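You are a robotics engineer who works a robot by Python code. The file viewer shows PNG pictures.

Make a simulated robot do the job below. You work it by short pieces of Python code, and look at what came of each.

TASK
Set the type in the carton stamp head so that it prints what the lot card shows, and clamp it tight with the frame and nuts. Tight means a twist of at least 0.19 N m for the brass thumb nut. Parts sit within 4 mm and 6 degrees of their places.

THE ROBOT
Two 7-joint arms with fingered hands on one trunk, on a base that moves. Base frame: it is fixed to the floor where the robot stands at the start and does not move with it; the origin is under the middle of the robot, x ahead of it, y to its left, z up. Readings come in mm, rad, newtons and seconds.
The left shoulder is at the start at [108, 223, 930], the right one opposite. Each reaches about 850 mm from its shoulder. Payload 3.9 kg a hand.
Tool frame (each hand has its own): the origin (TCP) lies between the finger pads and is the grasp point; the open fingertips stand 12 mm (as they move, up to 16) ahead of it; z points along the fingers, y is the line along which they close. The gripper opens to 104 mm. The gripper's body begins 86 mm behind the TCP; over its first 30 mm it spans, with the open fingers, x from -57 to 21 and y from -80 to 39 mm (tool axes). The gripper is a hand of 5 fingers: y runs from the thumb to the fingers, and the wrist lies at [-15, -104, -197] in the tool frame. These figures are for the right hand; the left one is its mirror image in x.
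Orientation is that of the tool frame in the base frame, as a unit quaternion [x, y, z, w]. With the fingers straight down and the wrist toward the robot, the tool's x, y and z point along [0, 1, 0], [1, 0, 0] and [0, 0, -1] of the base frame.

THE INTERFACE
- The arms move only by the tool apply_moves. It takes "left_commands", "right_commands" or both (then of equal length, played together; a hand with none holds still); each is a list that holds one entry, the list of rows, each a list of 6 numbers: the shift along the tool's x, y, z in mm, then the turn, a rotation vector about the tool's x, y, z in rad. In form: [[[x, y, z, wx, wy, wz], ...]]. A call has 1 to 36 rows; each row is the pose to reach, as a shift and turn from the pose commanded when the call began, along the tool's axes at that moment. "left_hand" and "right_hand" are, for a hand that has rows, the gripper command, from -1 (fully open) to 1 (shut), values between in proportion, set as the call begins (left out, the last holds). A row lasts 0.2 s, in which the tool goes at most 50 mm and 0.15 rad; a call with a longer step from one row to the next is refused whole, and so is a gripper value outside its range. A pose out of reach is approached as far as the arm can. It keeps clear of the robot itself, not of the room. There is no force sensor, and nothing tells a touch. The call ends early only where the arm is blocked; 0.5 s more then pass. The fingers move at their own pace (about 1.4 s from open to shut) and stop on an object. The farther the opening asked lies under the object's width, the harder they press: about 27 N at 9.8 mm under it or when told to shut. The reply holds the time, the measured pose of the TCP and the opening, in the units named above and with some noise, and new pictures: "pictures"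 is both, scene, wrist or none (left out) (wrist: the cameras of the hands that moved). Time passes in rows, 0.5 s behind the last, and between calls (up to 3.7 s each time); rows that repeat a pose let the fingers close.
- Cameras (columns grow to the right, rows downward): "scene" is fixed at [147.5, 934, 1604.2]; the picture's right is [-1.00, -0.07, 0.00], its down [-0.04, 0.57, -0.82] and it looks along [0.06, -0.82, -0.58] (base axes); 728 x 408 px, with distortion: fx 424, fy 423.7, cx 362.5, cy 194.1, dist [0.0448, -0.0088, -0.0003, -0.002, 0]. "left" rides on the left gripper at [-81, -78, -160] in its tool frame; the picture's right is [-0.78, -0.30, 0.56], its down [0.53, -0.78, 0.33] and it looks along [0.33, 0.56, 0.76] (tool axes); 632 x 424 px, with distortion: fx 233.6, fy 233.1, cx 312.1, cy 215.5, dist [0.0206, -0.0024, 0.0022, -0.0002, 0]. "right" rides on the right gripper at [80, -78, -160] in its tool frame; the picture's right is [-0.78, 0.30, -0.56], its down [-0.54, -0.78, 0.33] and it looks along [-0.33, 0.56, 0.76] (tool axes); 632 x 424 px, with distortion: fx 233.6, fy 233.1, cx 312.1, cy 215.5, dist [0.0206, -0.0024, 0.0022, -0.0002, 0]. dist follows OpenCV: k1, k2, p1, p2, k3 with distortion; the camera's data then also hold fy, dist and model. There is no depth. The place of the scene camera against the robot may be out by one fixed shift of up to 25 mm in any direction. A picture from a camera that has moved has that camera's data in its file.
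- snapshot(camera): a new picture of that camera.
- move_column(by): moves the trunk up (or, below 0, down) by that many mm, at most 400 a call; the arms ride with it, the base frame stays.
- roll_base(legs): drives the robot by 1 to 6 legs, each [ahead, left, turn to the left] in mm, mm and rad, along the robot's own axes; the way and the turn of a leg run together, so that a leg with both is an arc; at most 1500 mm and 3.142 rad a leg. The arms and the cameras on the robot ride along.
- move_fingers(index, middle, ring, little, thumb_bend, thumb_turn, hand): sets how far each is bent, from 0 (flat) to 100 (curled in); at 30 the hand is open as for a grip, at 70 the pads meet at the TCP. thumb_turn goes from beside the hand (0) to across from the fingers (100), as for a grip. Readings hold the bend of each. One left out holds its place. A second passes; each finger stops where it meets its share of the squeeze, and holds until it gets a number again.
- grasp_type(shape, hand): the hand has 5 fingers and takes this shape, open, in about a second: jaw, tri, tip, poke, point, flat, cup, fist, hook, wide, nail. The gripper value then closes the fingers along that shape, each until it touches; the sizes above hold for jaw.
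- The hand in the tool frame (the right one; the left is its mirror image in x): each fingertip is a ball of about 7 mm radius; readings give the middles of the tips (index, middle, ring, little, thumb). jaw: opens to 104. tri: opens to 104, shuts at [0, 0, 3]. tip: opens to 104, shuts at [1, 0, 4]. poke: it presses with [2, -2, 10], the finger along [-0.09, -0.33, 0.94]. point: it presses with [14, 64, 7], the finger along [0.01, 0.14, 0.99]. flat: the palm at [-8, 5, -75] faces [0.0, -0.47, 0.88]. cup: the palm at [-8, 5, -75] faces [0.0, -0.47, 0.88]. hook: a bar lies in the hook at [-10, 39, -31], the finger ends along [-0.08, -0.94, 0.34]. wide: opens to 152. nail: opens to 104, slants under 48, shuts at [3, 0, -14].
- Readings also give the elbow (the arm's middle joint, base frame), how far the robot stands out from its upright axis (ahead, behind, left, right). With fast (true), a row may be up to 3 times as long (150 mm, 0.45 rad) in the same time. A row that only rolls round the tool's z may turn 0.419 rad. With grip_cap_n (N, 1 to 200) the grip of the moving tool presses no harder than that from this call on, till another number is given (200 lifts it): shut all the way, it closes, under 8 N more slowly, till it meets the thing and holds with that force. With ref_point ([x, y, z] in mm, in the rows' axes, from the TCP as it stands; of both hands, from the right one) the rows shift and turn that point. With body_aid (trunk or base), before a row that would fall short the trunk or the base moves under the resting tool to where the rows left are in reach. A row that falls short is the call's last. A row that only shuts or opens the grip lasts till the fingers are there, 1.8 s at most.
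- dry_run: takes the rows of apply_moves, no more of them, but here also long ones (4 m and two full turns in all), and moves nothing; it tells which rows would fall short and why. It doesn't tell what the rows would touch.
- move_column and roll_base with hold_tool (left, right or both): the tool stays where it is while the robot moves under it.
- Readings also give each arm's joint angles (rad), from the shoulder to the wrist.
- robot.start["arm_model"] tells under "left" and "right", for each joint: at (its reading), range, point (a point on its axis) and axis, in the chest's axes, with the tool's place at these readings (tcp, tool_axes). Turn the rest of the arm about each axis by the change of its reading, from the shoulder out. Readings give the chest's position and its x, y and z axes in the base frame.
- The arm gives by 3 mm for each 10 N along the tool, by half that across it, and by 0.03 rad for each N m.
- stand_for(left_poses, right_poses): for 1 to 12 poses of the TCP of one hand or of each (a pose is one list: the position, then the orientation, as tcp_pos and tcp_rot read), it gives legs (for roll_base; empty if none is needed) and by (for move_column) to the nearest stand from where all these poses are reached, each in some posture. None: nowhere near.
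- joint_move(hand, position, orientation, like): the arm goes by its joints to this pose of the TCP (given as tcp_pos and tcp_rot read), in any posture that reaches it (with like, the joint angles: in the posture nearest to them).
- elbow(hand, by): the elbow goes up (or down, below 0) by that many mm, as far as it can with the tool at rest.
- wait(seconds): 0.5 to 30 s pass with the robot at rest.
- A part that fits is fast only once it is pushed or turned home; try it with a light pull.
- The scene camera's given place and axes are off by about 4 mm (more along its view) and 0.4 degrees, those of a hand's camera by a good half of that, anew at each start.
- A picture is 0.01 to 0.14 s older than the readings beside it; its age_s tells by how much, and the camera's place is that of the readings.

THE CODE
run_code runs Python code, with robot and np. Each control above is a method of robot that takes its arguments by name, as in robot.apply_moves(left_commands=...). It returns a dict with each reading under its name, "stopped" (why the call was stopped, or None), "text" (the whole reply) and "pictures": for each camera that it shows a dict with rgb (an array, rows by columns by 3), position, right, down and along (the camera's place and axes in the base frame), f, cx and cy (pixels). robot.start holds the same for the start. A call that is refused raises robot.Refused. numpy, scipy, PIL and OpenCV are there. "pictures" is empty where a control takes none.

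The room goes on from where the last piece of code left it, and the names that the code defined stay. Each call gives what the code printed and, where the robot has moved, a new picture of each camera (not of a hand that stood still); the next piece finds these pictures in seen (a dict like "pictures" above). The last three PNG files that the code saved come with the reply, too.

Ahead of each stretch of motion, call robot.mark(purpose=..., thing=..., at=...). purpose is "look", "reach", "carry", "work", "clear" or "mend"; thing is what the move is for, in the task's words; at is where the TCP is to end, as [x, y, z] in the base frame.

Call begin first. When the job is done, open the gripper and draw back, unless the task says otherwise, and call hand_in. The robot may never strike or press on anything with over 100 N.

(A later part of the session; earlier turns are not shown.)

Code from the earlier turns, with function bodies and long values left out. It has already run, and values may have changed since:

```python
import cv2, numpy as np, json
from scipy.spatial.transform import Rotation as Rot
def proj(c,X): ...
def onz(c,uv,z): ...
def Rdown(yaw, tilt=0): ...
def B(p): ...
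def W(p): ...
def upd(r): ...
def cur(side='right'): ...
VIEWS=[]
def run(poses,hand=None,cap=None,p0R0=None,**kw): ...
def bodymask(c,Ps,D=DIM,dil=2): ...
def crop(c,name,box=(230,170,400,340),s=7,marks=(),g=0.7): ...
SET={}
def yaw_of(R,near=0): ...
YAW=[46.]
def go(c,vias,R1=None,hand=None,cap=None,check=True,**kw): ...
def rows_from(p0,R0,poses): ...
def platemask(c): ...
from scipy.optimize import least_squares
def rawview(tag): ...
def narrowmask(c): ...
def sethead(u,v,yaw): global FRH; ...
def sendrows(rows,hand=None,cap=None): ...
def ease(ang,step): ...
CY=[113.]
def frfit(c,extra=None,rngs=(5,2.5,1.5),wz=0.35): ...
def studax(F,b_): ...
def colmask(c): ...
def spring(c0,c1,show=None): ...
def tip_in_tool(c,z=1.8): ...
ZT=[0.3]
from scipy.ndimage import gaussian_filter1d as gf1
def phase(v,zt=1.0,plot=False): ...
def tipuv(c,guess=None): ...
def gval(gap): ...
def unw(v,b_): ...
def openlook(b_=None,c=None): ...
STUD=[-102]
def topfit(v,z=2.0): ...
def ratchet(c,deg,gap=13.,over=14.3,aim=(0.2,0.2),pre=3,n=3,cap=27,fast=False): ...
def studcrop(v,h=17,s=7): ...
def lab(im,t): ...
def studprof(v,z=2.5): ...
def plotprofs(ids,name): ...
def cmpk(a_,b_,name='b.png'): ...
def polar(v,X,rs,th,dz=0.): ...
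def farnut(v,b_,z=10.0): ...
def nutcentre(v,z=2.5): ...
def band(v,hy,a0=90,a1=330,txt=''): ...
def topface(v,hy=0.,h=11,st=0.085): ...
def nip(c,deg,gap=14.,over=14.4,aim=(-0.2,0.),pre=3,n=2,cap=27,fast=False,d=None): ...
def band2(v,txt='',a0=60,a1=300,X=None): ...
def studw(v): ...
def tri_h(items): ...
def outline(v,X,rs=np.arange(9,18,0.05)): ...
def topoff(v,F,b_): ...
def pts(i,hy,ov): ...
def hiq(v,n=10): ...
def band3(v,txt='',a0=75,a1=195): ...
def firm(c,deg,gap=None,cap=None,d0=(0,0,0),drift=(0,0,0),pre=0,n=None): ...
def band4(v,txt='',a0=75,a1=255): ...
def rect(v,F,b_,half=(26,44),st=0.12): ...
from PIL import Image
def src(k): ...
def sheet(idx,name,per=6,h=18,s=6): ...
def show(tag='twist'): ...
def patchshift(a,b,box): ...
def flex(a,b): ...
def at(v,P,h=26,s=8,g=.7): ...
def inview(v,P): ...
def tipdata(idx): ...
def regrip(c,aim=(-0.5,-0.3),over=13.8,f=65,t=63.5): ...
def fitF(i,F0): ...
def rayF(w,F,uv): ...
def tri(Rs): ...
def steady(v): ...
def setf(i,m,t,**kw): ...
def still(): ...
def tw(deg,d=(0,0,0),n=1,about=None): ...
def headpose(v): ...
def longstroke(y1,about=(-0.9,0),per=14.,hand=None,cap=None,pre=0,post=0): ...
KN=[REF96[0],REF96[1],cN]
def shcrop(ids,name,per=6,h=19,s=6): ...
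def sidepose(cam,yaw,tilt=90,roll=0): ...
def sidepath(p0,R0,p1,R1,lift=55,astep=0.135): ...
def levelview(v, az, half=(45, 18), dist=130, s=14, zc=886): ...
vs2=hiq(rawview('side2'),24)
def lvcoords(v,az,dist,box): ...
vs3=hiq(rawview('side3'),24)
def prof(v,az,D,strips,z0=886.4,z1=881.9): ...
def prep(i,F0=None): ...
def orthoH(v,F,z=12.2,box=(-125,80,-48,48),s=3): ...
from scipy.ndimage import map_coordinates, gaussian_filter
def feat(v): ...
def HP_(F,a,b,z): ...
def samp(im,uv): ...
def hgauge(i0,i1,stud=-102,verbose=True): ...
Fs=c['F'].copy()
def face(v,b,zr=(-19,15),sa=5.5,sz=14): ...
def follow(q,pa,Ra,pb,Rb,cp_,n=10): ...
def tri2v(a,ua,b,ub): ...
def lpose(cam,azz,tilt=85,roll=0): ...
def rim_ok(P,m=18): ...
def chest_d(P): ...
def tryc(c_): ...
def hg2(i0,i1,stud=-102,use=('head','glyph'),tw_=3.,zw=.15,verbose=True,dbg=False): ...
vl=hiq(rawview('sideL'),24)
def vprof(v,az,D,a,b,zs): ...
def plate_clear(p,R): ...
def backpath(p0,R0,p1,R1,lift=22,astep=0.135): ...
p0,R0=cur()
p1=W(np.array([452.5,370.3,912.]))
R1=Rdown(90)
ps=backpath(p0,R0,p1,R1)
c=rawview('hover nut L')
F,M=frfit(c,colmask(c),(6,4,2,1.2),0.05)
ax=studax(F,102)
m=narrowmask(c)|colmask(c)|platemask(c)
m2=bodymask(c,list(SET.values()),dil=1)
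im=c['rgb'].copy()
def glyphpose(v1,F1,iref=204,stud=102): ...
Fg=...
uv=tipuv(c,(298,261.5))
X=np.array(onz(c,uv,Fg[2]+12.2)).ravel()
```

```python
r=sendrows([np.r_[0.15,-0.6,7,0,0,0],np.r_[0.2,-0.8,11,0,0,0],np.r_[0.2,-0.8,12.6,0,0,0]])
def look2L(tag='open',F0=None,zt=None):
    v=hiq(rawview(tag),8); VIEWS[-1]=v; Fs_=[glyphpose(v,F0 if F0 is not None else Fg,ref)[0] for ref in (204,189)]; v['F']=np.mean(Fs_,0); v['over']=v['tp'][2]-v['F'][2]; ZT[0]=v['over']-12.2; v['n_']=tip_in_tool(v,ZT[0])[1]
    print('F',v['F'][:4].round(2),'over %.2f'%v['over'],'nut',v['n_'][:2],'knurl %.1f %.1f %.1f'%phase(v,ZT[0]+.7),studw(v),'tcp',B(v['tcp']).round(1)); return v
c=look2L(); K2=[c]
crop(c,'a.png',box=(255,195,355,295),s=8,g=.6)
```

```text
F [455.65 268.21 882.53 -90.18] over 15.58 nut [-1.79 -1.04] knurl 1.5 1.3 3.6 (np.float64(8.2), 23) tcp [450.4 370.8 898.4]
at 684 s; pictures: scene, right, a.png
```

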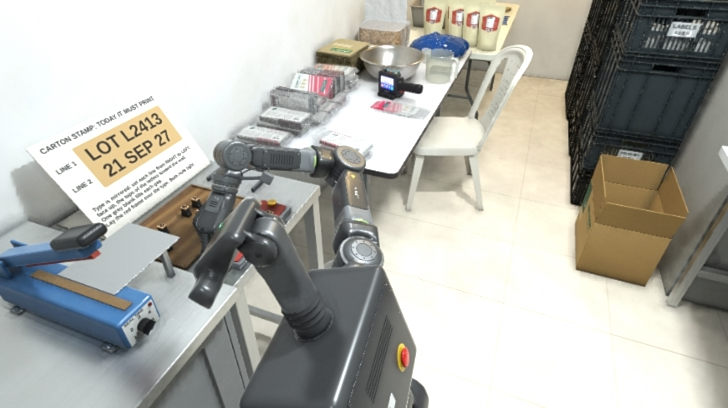

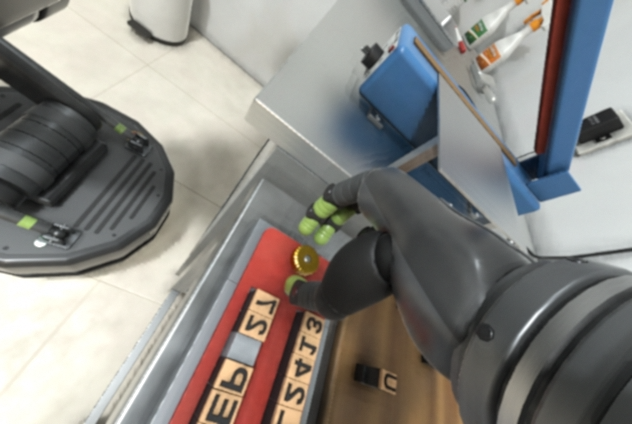

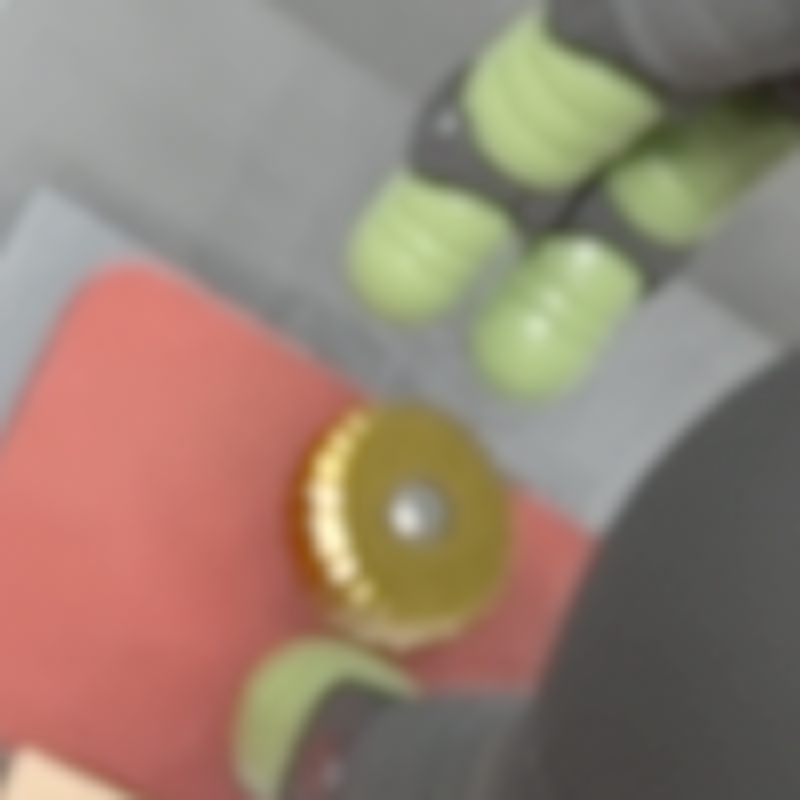

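```python
robot.mark(purpose='work',thing='brass thumb nut',at=[float(x) for x in c['tcp']])
def faststroke(deg,about=(-1.0,0),per=23.5,hand=None,cap=None,pre=0,d=(0,0,0)):
    n=int(np.ceil((deg+.8*per)/per)); w=np.ones(n); w[0]=w[-1]=.6; a_=np.cumsum(w)/w.sum()*deg; p=np.r_[about,0]; d=np.array(d,float); rows=[np.r_[d,0,0,0]]*pre
    for a in np.radians(a_): rows.append(np.r_[d+p-Rot.from_rotvec([0,0,a]).apply(p),0,0,a])
    r=sendrows(rows,hand,cap); CY[0]-=deg; YAW[0]=CY[0]; ZT[0]-=d[2]
    print('stroke',np.diff(np.r_[0,a_]).round(0),r['stopped'],'t',r['time_s'],[r['right_fingertips'][j] for j in (0,1,4)],r['right_bend']); return r
sendrows([np.r_[-0.6,-1.0,0.7,0,0,0]],0.45); ZT[0]-=.7
r=upd(robot.move_fingers(index=66.5,middle=68,thumb_bend=65.5,hand='right')); print([r['right_fingertips'][j] for j in (0,1,4)],r['right_bend'])
faststroke(97.5)
g=hiq(rawview('strokeend'),4); VIEWS[-1]=g
r=sendrows([np.zeros(6)],0.33); o=hiq(rawview('released'),4); VIEWS[-1]=o
spring(g,o); print(tip_in_tool(g,ZT[0])[1],tip_in_tool(o,ZT[0])[1],phase(g,ZT[0]+.7),phase(o,ZT[0]+.7),studw(o))
Image.fromarray(np.hstack([crop(w,None,box=(265,205,345,305),s=7,g=.6) for w in (g,o)])).save('a.png')
Image.fromarray(np.vstack([band4(w,'') for w in (c,g,o)])).save('b.png')
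```

```text
[[5.8, 13.6, 5.1], [-12.2, 14.7, 5.3], [-0.5, -16.6, 3.6]] [63.0, 64.0, 95.0, 96.0, 62.0, 100.0]
stroke [14. 23. 23. 23. 14.] None t 687.9 [[6.4, 4.7, 1.8], [-13.5, 11.4, 6.4], [-1.2, -16.5, 0.1]] [71.0, 64.0, 95.0, 96.0, 58.0, 100.0]
n 244 near 29 turn deg (u,v,z) [-0.299  0.196  0.076] TCP shift [-1.16 -0.44  0.05] sd [0.01 0.01 0.01 0.07 0.08 0.11] mad 0.10 -> twist -0.04 N m
[-7.37 -2.23  2.62] [-6.72 -0.71  2.68] (np.float64(13.439549371903228), np.float64(5.899134423616765), np.float64(1.721278724260836)) (np.float64(5.593915624733081), np.float64(13.061240475176055), np.float64(2.773093761605901)) (np.float64(4.26), 53)
at 689 s; pictures: scene, right, a.png, b.png
```

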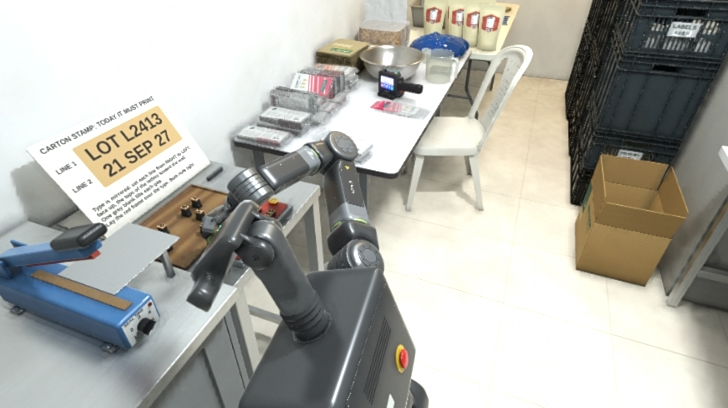

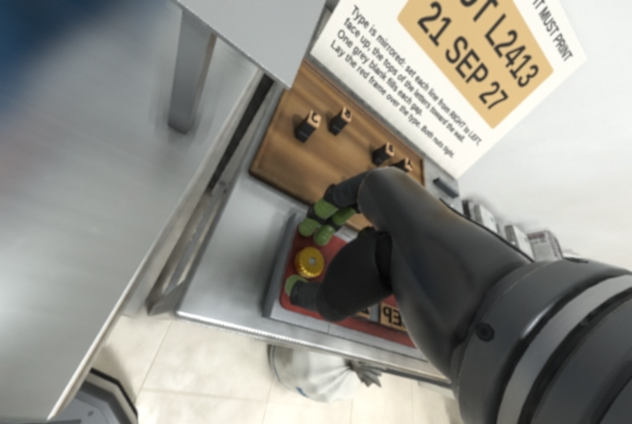

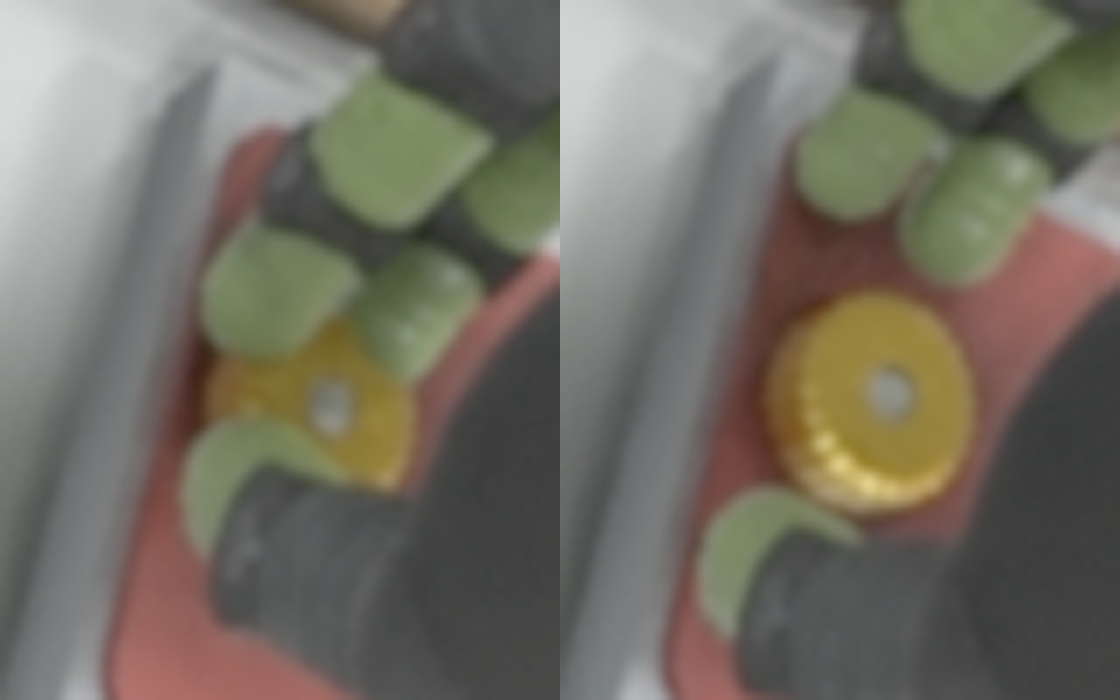

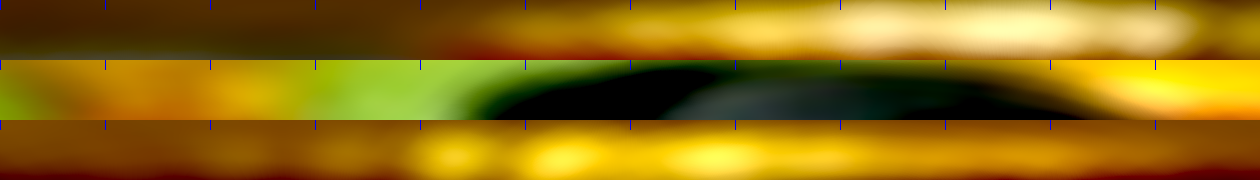

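```python
print(len(VIEWS),[(i,VIEWS[i]['tag']) for i in range(len(VIEWS)-5,len(VIEWS))])
n=len(VIEWS)
shcrop([207,213,224,192,264,284,n-3,n-1],'a.png',per=8,h=10,s=9)
for i in [207,213,224,192,264,284,n-3,n-1]: print(i,studw(VIEWS[i]))
Image.fromarray(o['rgb']).resize((1264,848),Image.BICUBIC).save('h.png')
```

```text
353 [(348, 'sideL'), (349, 'hover nut L'), (350, 'open'), (351, 'strokeend'), (352, 'released')]
207 (np.float64(5.36), 6)
213 (np.float64(5.74), 14)
224 (np.float64(7.2), 24)
192 (np.float64(4.32), 96)
264 (np.float64(3.22), 114)
284 (np.float64(3.36), 85)
350 (np.float64(8.2), 23)
352 (np.float64(4.26), 53)
at 689 s; pictures: a.png, h.png
```

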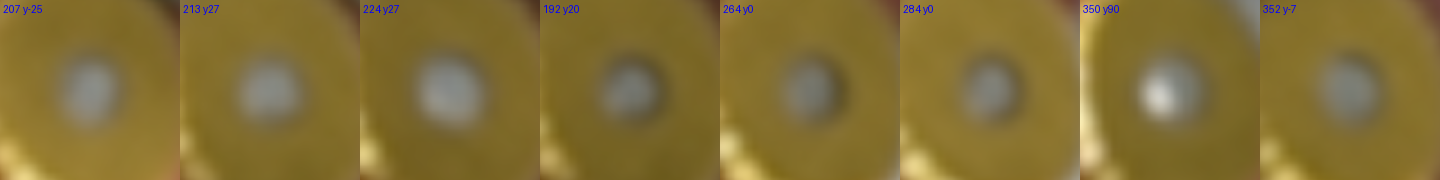

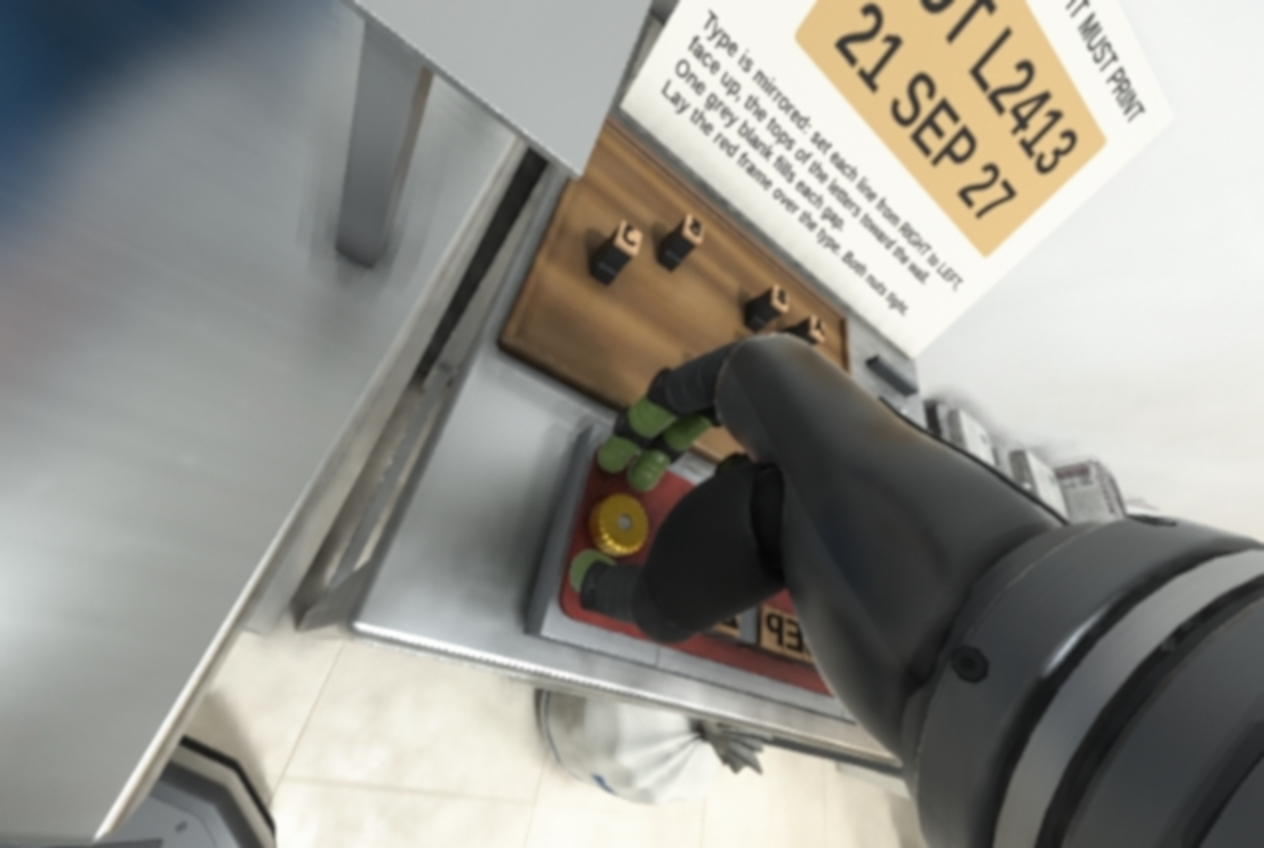

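```python
def swing2(y1,sh=(0,0),end=0.,lift=3.5,step=0.38,hand=0.33):
    ang=-np.radians(y1-CY[0]); t=ease(ang,step); n=len(t); z=np.full(n,lift); z[-2:]=[lift-0.8,lift-1.9][-min(n,2):]; sh=np.array(sh,float)
    rows=[np.r_[sh*k,-lift*k*.85,0,0,0] for k in (.25,1.)]
    rows+=[np.r_[sh,-zz,0,0,ang*s] for s,zz in zip(t,z)]+[np.r_[sh,-end,0,0,ang]]
    r=sendrows(rows,hand); CY[0]=y1; YAW[0]=y1; print('swing t',r['time_s'],len(rows),'rows',r['stopped'])
swing2(90,sh=(-6.7,-0.7))
Fg=c['F'].copy(); Fg[1]-=6
c=look2L(); K2.append(c); Fg=c['F']
Image.fromarray(np.vstack([band4(w,'') for w in K2])).save('b.png')
Image.fromarray(np.hstack([crop(w,None,box=(265,205,345,305),s=7,g=.6) for w in K2[-2:]])).save('a.png')
```

```text
swing t 691.6 9 rows None
F [453.79 259.75 883.11 -89.8 ] over 15.24 nut [ 0.03 -0.92] knurl 0.7 0.8 4.4 (np.float64(8.48), 16) tcp [451.3 363.3 899.2]
at 692 s; pictures: scene, right, b.png, a.png
```

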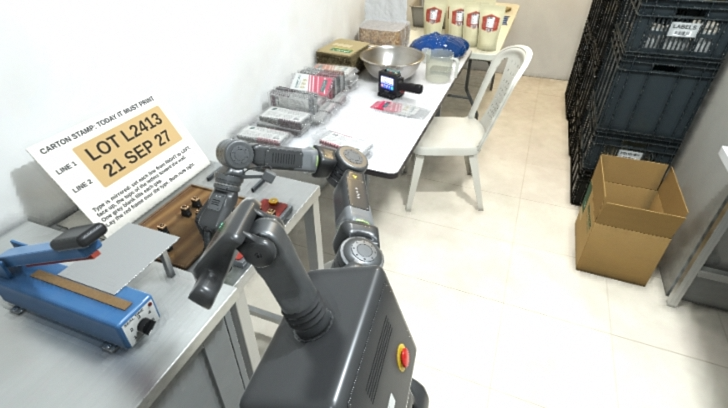

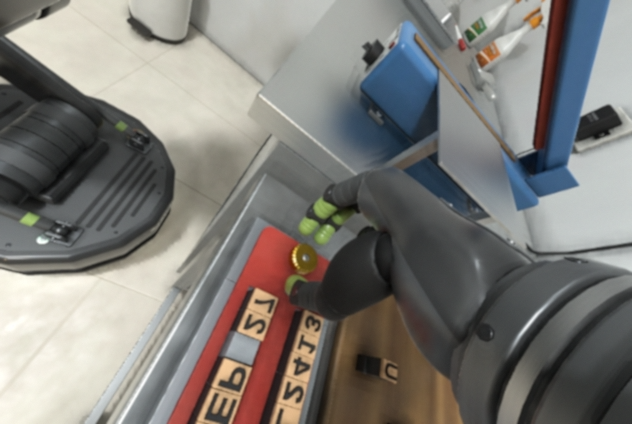

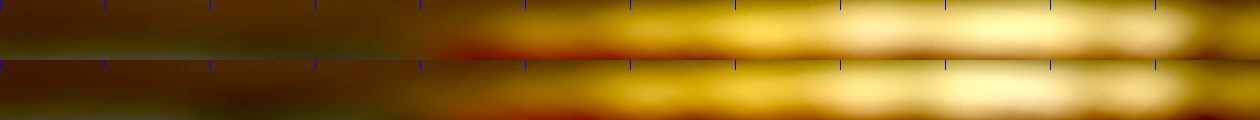

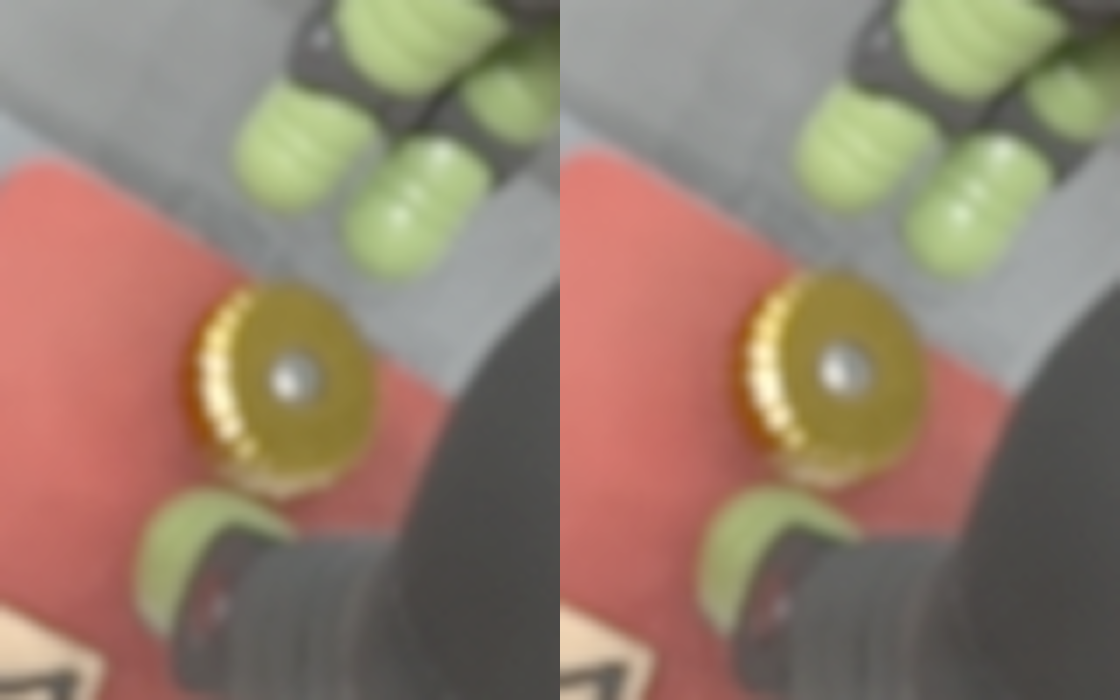

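```python
ids=[168,235,242,249,253,256,258,259,260,298,307,340,342,344,350,353]
for i in ids:
    v=prep(i)
    try: print(i,'y%.0f'%yaw_of(v['R'],20),studw(v),np.round(phase(v,2.5),1))
    except Exception as e: print(i,e)
shcrop(ids,'a.png',per=8,h=10,s=9)
```

```text
168 y113 (np.float64(4.37), 114) [1.1 7.9 4.6]
235 y110 (np.float64(5.29), 79) [14.   9.   4.5]
242 y80 (np.float64(5.44), 82) [ 0.4 10.5  3.6]
249 y100 (np.float64(6.06), 50) [0.3 4.9 3.9]
253 y70 (np.float64(6.08), 60) [ 6.2 10.9  3.2]
256 y105 (np.float64(4.76), 65) [14.  13.8  4.9]
258 y105 (np.float64(4.54), 73) [14.4 14.1  3.7]
259 y83 (np.float64(5.53), 71) [ 2.8 10.1  3.8]
260 y83 (np.float64(5.53), 76) [2.5 9.8 4. ]
298 y96 (np.float64(6.35), 55) [ 1.6 10.5  3.2]
307 y60 (np.float64(4.72), 79) [2.  1.9 3.1]
340 y96 (np.float64(5.8), 47) [ 3.8 12.5  3.2]
342 y96 (np.float64(6.46), 68) [14.4  8.1  3.3]
344 y96 (np.float64(5.02), 80) [9.5 3.1 3.9]
350 y90 (np.float64(8.2), 23) [1.5 1.3 3.5]
353 y90 (np.float64(8.48), 16) [0.7 0.8 4.4]
at 692 s; pictures: a.png
```

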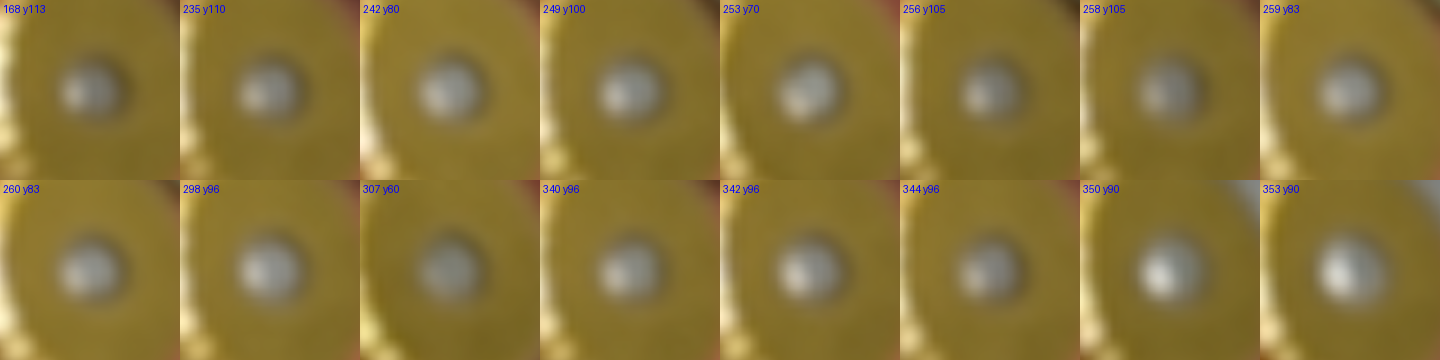

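```python
ids=[149,161,163,165,168,235,179,181,183,185,187,189,204,350,353]
ims=[]
for i in ids:
    v=prep(i)
    try: ph=phase(v,2.5); print(i,'y%.0f'%yaw_of(v['R'],20),np.round(ph,1),'head yaw',np.round(v['F'][3]+90,1) if 'F' in v else None); ims.append(band4(v,str(i),150,300))
    except Exception as e: print(i,e)
Image.fromarray(np.vstack(ims)).save('b.png')
ids=[168,235,242,249,253,256,258,259,298,307,340,342,344]
Image.fromarray(np.vstack([band4(prep(i),'%d y%.0f'%(i,yaw_of(VIEWS[i]['R'],20)),135,285) for i in ids])).save('a.png')
```

```text
149 y113 [10.9  2.6  0.1] head yaw None
161 y113 [0.7 7.8 4.7] head yaw -1.5
163 y113 [ 4.9 11.7  5.6] head yaw -1.2
165 y120 [10.2 10.4  4.1] head yaw -1.8
168 y113 [1.1 7.9 4.6] head yaw -2.6
235 y110 [14.   9.   4.5] head yaw -2.9
179 y125 [ 2.3 12.2  0.1] head yaw -3.6
181 y125 [ 4.1 14.2  3.7] head yaw -4.1
183 y125 [12.1  6.9  4.3] head yaw -4.3
185 y125 [8.1 3.  4. ] head yaw -4.6
187 y125 [ 1.9 12.   5.3] head yaw -4.5
189 y125 [11.6  6.5  3.9] head yaw -5.1
204 y125 [ 0.6 10.3  4. ] head yaw -4.5
350 y90 [1.5 1.3 3.5] head yaw -0.2
353 y90 [0.7 0.8 4.4] head yaw 0.2
at 692 s; pictures: b.png, a.png
```

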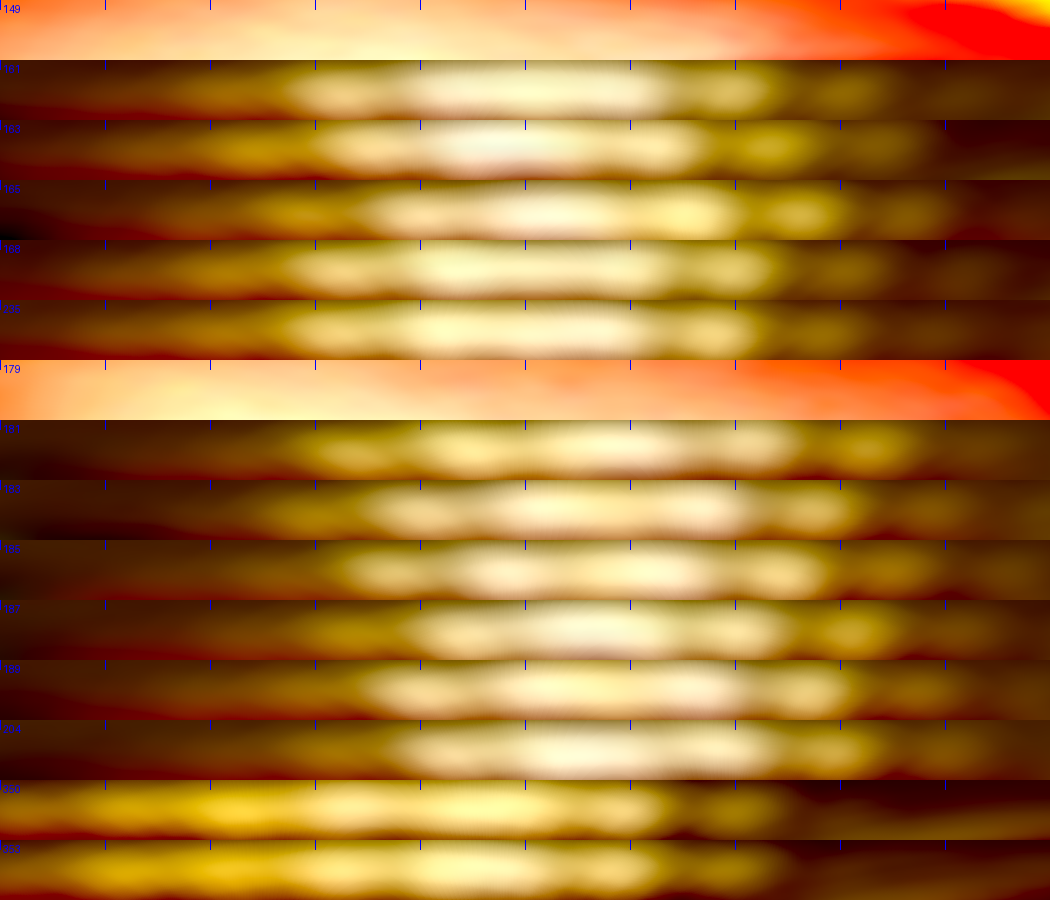

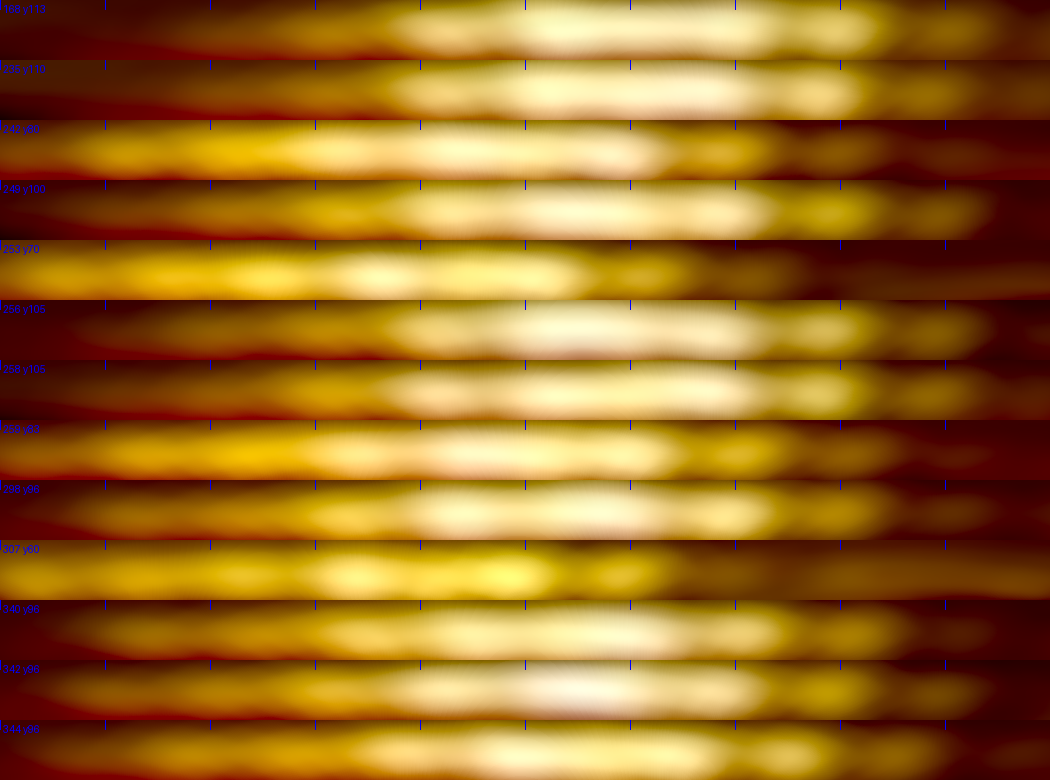

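```python
d=np.r_[c['n_'][:2]-[0.0,0.2],c['over']-14.7]; print(d)
faststroke(37.5,about=(0,0),hand=1,cap=24,pre=4,d=d)
g=rawview('strokeend'); print('nut',tip_in_tool(g,ZT[0])[1])
r=sendrows([np.zeros(6)],0.33); o=hiq(rawview('released'),6); VIEWS[-1]=o
spring(g,o); print(tip_in_tool(o,ZT[0])[1],np.round(phase(g,ZT[0]+.7),1),np.round(phase(o,ZT[0]+.7),1),studw(o))
Image.fromarray(np.hstack([crop(w,None,box=(265,205,345,305),s=7,g=.6) for w in (g,o)])).save('a.png')
Image.fromarray(np.vstack([band4(w,'') for w in (K2[0],c,g,o)])).save('b.png')
```

```text
[ 0.03  -1.12   0.541]
stroke [10. 17. 10.] None t 693.5 [[10.1, 13.4, 4.5], [-9.6, 14.3, 3.0], [-7.4, -16.4, 1.7]] [66.0, 66.0, 99.0, 100.0, 62.0, 100.0]
nut [-0.19  0.34  2.5 ]
n 161 near 0 turn deg (u,v,z) [-0.104  0.027 -0.106] TCP shift [-0.68  0.15  0.75] sd [0.01 0.   0.01 0.04 0.06 0.05] mad 0.12 -> twist 0.06 N m
[-0.19  0.41  2.5 ] [1.3 8.5 3.1] [1.3 8.6 2.9] (np.float64(8.07), 27)
at 695 s; pictures: scene, right, a.png, b.png
```

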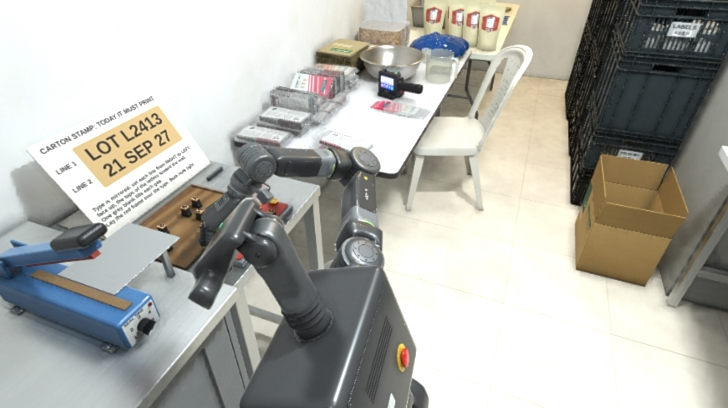

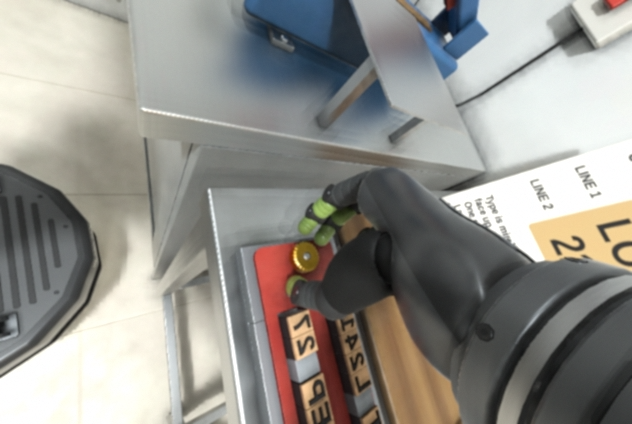

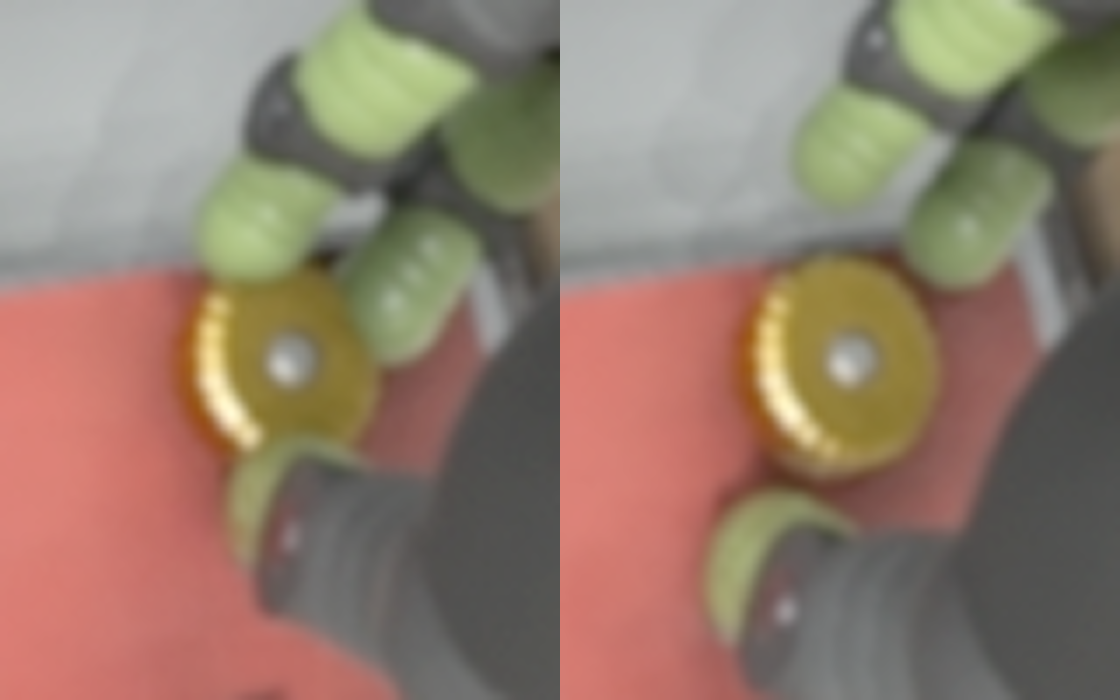

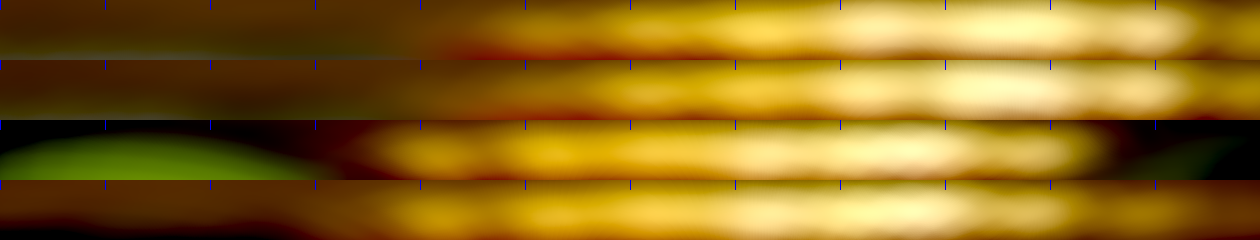

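```python
def edgefit(v,rng_a,Fs):
    # heights (true, in their own planes) of frame top/bottom, head top, head bottom
    out=[]
    o=Fs.copy(); a=np.arange(rng_a[0],rng_a[1],.25); zs=np.arange(4,-30,-.05)
    def prof_(b):
        P=HP_(o,a,np.full(len(a),b),0.)[None]+zs[:,None,None]*np.array([0,0,1.]); uv=proj(v,P).astype(np.float32)
        ok=(uv[...,0]>2)&(uv[...,0]<629)&(uv[...,1]>2)&(uv[...,1]<421); im=cv2.remap(v['rgb'].astype(np.float32),uv[...,0],uv[...,1],cv2.INTER_CUBIC); im[~ok]=np.nan; return np.nanmean(im,1)
    p=prof_(-40); Bl=p[:,2]; red=p[:,0]-p[:,1]
    k=(zs<-2.5)&(zs>-5.5); g=np.gradient(gf1(Bl,3)); fb=zs[k][g[k].argmax()]
    k=(zs<2)&(zs>-1.5); g=np.gradient(gf1(red,4)); ft=zs[k][g[k].argmax()]
    p2=prof_(-48); y=p2.mean(1); k=(zs<-3.4)&(zs>-6.5); hl=gf1(y,2)-gf1(y,20); ht=zs[k][hl[k].argmax()]
    k=(zs<-18); g=np.gradient(gf1(np.nan_to_num(y,nan=100),3)); hb=zs[k][g[k].argmin()]
    return ft,fb,ht,hb
Fl=Fs.copy(); Fl[:2]=[454.4,268.4]
for nm,v,F_,rr in (('vs2',vs2,Fs,[(-110,-90),(-90,-70),(-70,-50),(-50,-30),(-30,-10)]),('vs3',vs3,Fs,[(-110,-90),(-90,-70),(-70,-50),(-50,-30),(-30,-10)]),('vl',vl,Fs,[(10,30),(30,50),(50,70),(70,90),(90,110)])):
    for r_ in rr:
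        ft,fb,ht,hb=edgefit(v,r_,F_); print(nm,r_,'top %.2f bottom %.2f thick %.2f | head top %.2f bottom %.2f | frame bottom - head top %.2f, frame top - head top %.2f, frame top - head bottom %.2f'%(ft,fb,ft-fb,ht,hb,fb-ht,ft-ht,ft-hb))
def face2(v,b,a0,a1,zr=(-8,3),sa=12,sz=36):
    a=np.arange(a1,a0,-1/sa); zs=np.arange(zr[1],zr[0],-1/sz); P=HP_(Fs,a,np.full(len(a),b),0.)[None]+zs[:,None,None]*np.array([0,0,1.]); uv=proj(v,P).astype(np.float32)
    return (np.clip(cv2.remap(v['rgb'].astype(np.float32),uv[...,0],uv[...,1],cv2.INTER_CUBIC)/255,0,1)**.7*255).astype(np.uint8)
Image.fromarray(np.vstack([face2(vs2,-40,-120,-10),face2(vl,-40,10,120)])).save('a.png')
```

```text
vs2 (-110, -90) top 0.40 bottom -3.45 thick 3.85 | head top -4.05 bottom -20.90 | frame bottom - head top 0.60, frame top - head top 4.45, frame top - head bottom 21.30
vs2 (-90, -70) top 0.40 bottom -3.60 thick 4.00 | head top -4.05 bottom -21.00 | frame bottom - head top 0.45, frame top - head top 4.45, frame top - head bottom 21.40
vs2 (-70, -50) top 0.25 bottom -3.70 thick 3.95 | head top -4.00 bottom -21.15 | frame bottom - head top 0.30, frame top - head top 4.25, frame top - head bottom 21.40
vs2 (-50, -30) top 0.30 bottom -3.80 thick 4.10 | head top -4.10 bottom -21.25 | frame bottom - head top 0.30, frame top - head top 4.40, frame top - head bottom 21.55
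vs2 (-30, -10) top 0.20 bottom -3.90 thick 4.10 | head top -4.15 bottom -21.20 | frame bottom - head top 0.25, frame top - head top 4.35, frame top - head bottom 21.40
vs3 (-110, -90) top 0.15 bottom -3.65 thick 3.80 | head top -4.00 bottom -21.45 | frame bottom - head top 0.35, frame top - head top 4.15, frame top - head bottom 21.60
vs3 (-90, -70) top 0.30 bottom -3.75 thick 4.05 | head top -4.20 bottom -21.50 | frame bottom - head top 0.45, frame top - head top 4.50, frame top - head bottom 21.80
vs3 (-70, -50) top 0.15 bottom -3.80 thick 3.95 | head top -4.20 bottom -21.55 | frame bottom - head top 0.40, frame top - head top 4.35, frame top - head bottom 21.70
vs3 (-50, -30) top 0.35 bottom -3.85 thick 4.20 | head top -4.05 bottom -21.50 | frame bottom - head top 0.20, frame top - head top 4.40, frame top - head bottom 21.85
vs3 (-30, -10) top 0.35 bottom -3.75 thick 4.10 | head top -4.15 bottom -21.40 | frame bottom - head top 0.40, frame top - head top 4.50, frame top - head bottom 21.75
code421:7: RuntimeWarning: Mean of empty slice
  ok=(uv[...,0]>2)&(uv[...,0]<629)&(uv[...,1]>2)&(uv[...,1]<421); im=cv2.remap(v['rgb'].astype(np.float32),uv[...,0],uv[...,1],cv2.INTER_CUBIC); im[~ok]=np.nan; return np.nanmean(im,1)
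vl (10, 30) top 0.65 bottom -3.10 thick 3.75 | head top -3.60 bottom -20.50 | frame bottom - head top 0.50, frame top - head top 4.25, frame top - head bottom 21.15
vl (30, 50) top 0.70 bottom -3.10 thick 3.80 | head top -3.55 bottom -29.55 | frame bottom - head top 0.45, frame top - head top 4.25, frame top - head bottom 30.25
vl (50, 70) top 0.55 bottom -3.20 thick 3.75 | head top -3.45 bottom -20.25 | frame bottom - head top 0.25, frame top - head top 4.00, frame top - head bottom 20.80
vl (70, 90) top 0.10 bottom -3.25 thick 3.35 | head top -3.45 bottom -20.25 | frame bottom - head top 0.20, frame top - head top 3.55, frame top - head bottom 20.35
vl (90, 110) top 0.20 bottom -3.30 thick 3.50 | head top -3.50 bottom -20.25 | frame bottom - head top 0.20, frame top - head top 3.70, frame top - head bottom 20.45
at 695 s; pictures: a.png
```

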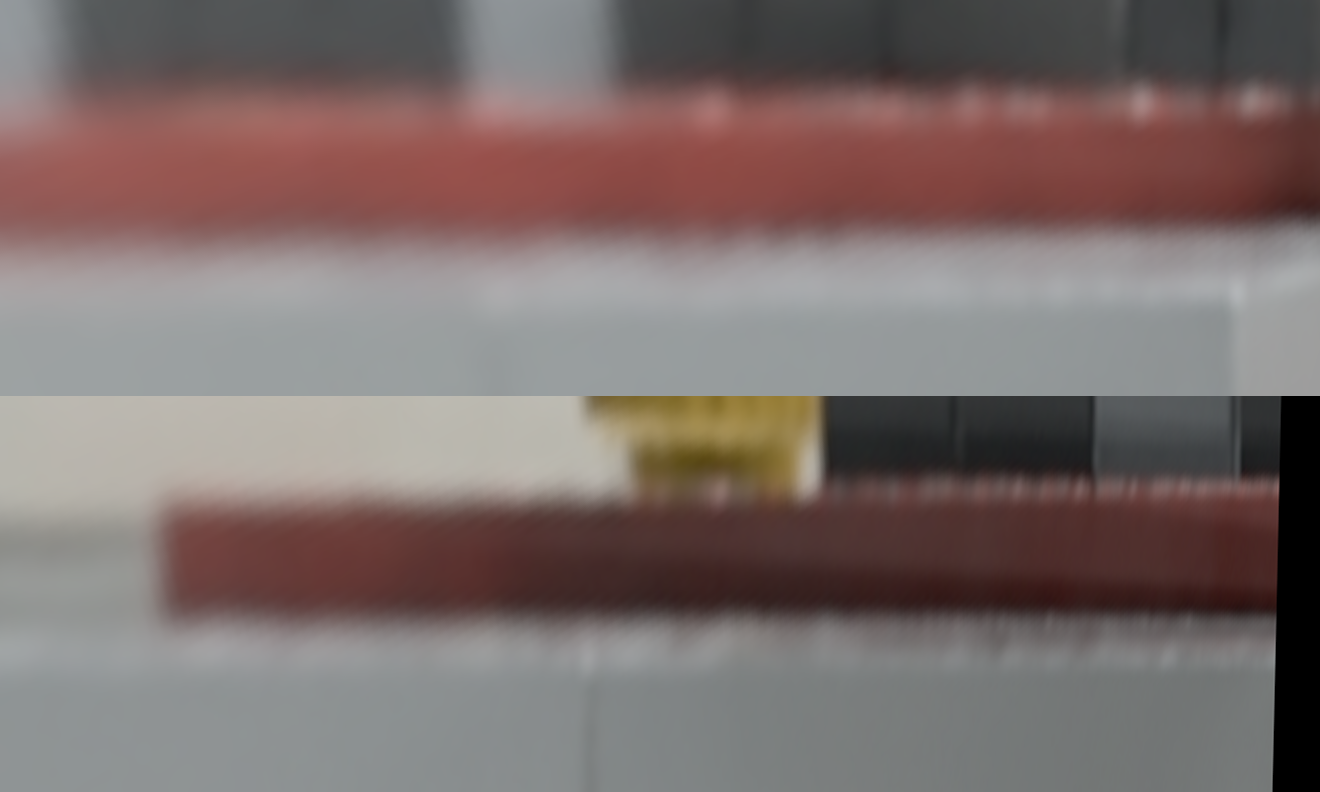

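```python
Fo=glyphpose(o,Fg,204)[0]; print(Fo.round(2))
X2=B(np.array(onz(o,tipuv(o),882.5+12.2)).ravel()); print('nut2',X2.round(1))
hy=np.radians(0.2); X1=X2+204*np.array([np.sin(hy),-np.cos(hy),0]); print('nut1',X1.round(1))
sethead((X1[0]+X2[0])/2,(X1[1]+X2[1])/2,0.2)
p0,R0=cur(); b0=B(p0); off=B(o['tcp']-o['tp'])-B(np.zeros(3)); print(off)
robot.mark(purpose='reach',thing='brass thumb nut',at=[float(x) for x in W(np.r_[X1[:2],897])])
go(o,[(B(o['tp'])[0],B(o['tp'])[1],922,52.5),(X1[0],X1[1],922,90),(X1[0],X1[1],911,90)],wmax=8.3)
CY[0]=90; STUD[0]=-102
c=rawview('hover nut R'); F,M=frfit(c,colmask(c),(6,4,2,1.2),0.05); c['F']=F; ax=studax(F,-102); ov=c['tp'][2]-F[2]
uv=tipuv(c,proj(c,ax+[0,0,12.2])); X=np.array(onz(c,uv,F[2]+12.2)).ravel()
print('over',ov,'axis in tool',(c['tR'].T@(ax+[0,0,12]-c['tp'])).round(2),'stud',(c['tR'].T@(X-c['tp'])).round(2),'tool z',B(c['tR'][:,2]).round(3))
crop(c,'a.png',box=(245,195,365,315),s=8,g=.6,marks=[uv[None]])
```

```text
[454.42 259.35 882.74 -89.55   0.     0.  ]
nut2 [451.6 363.2 894.7]
nut1 [452.3 159.2 894.7]
[ 0.89  -0.866  0.696]
t 698.2 B [452.1 157.2 910.2] err [-0.1 -2.  -0.8] rot err deg [ 0.    0.   -0.19] gap 34.9 tips [9.0, 25.0, 4.4] [-0.9, -26.0, 3.4] q [2.227, 1.496, -1.344, 1.571, 2.262, -1.876, -1.077] stopped None
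11 rows
frame [452.78 260.73 882.92 -89.41] 51 sd [0.11 0.1  0.14 0.06] rms 0.16
over 27.13142746238566 axis in tool [-3.01  2.42 15.13] stud [-2.39  1.18 14.93] tool z [ 0.  0. -1.]
at 698 s; pictures: scene, right, a.png
```

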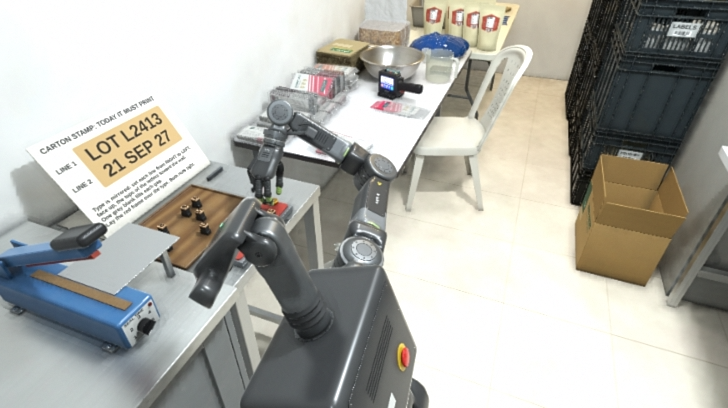

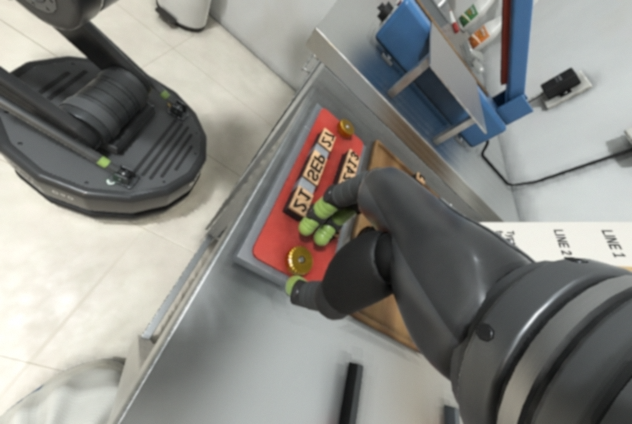

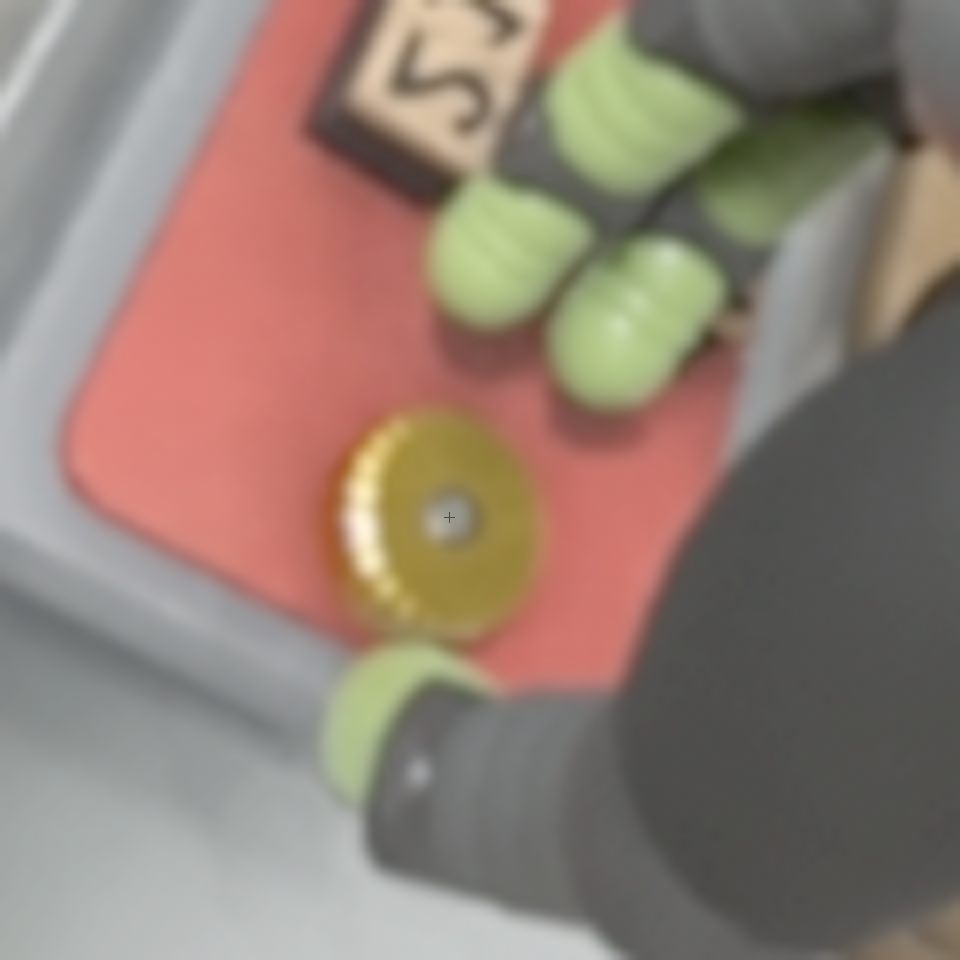

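```python
r=sendrows([np.r_[-1.8,.8,7,0,0,0],np.r_[-2.4,1.0,11,0,0,0],np.r_[-2.4,1.0,12.5,0,0,0]])
def lookR(tag='open'):
    v=hiq(rawview(tag),8); VIEWS[-1]=v; v=openlook(-102,v); v['ph']=phase(v,ZT[0]+.7)[0]; print('   stud',studw(v),'phase on head %.1f'%((v['ph']-v['F'][3]-90)%15)); return v
c=lookR(); K1=[KN[0],KN[-2],KN[-1],c]
for y in (-60,-85,113):
    a=np.radians(90-y); print(y,robot.dry_run(right_commands=[[[0,0,0,0,0,float(a*s)] for s in np.arange(1,11)/10]])['text'][:110].split('\n')[0])
Image.fromarray(np.vstack([band4(w,'',135,285) for w in K1])).save('b.png')
```

```text
frame [453.27 262.75 882.27 -89.29] 52 sd [0.1  0.1  0.14 0.06] rms 0.18
over frame 16.56 stud axis in tool [-0.41  1.54] stud tip [0.09 0.06] knurl 9.4 9.5 3.5 tool z [ 0.002  0.001 -1.   ] [[9.0, 25.0, 4.4], [-7.5, 23.8, 4.3], [-0.9, -26.0, 3.4]]
   stud (np.float64(5.28), 80) phase on head 8.7
-60 every row is in reach
-85 every row is in reach
113 every row is in reach
at 699 s; pictures: scene, right, a.png, b.png
```

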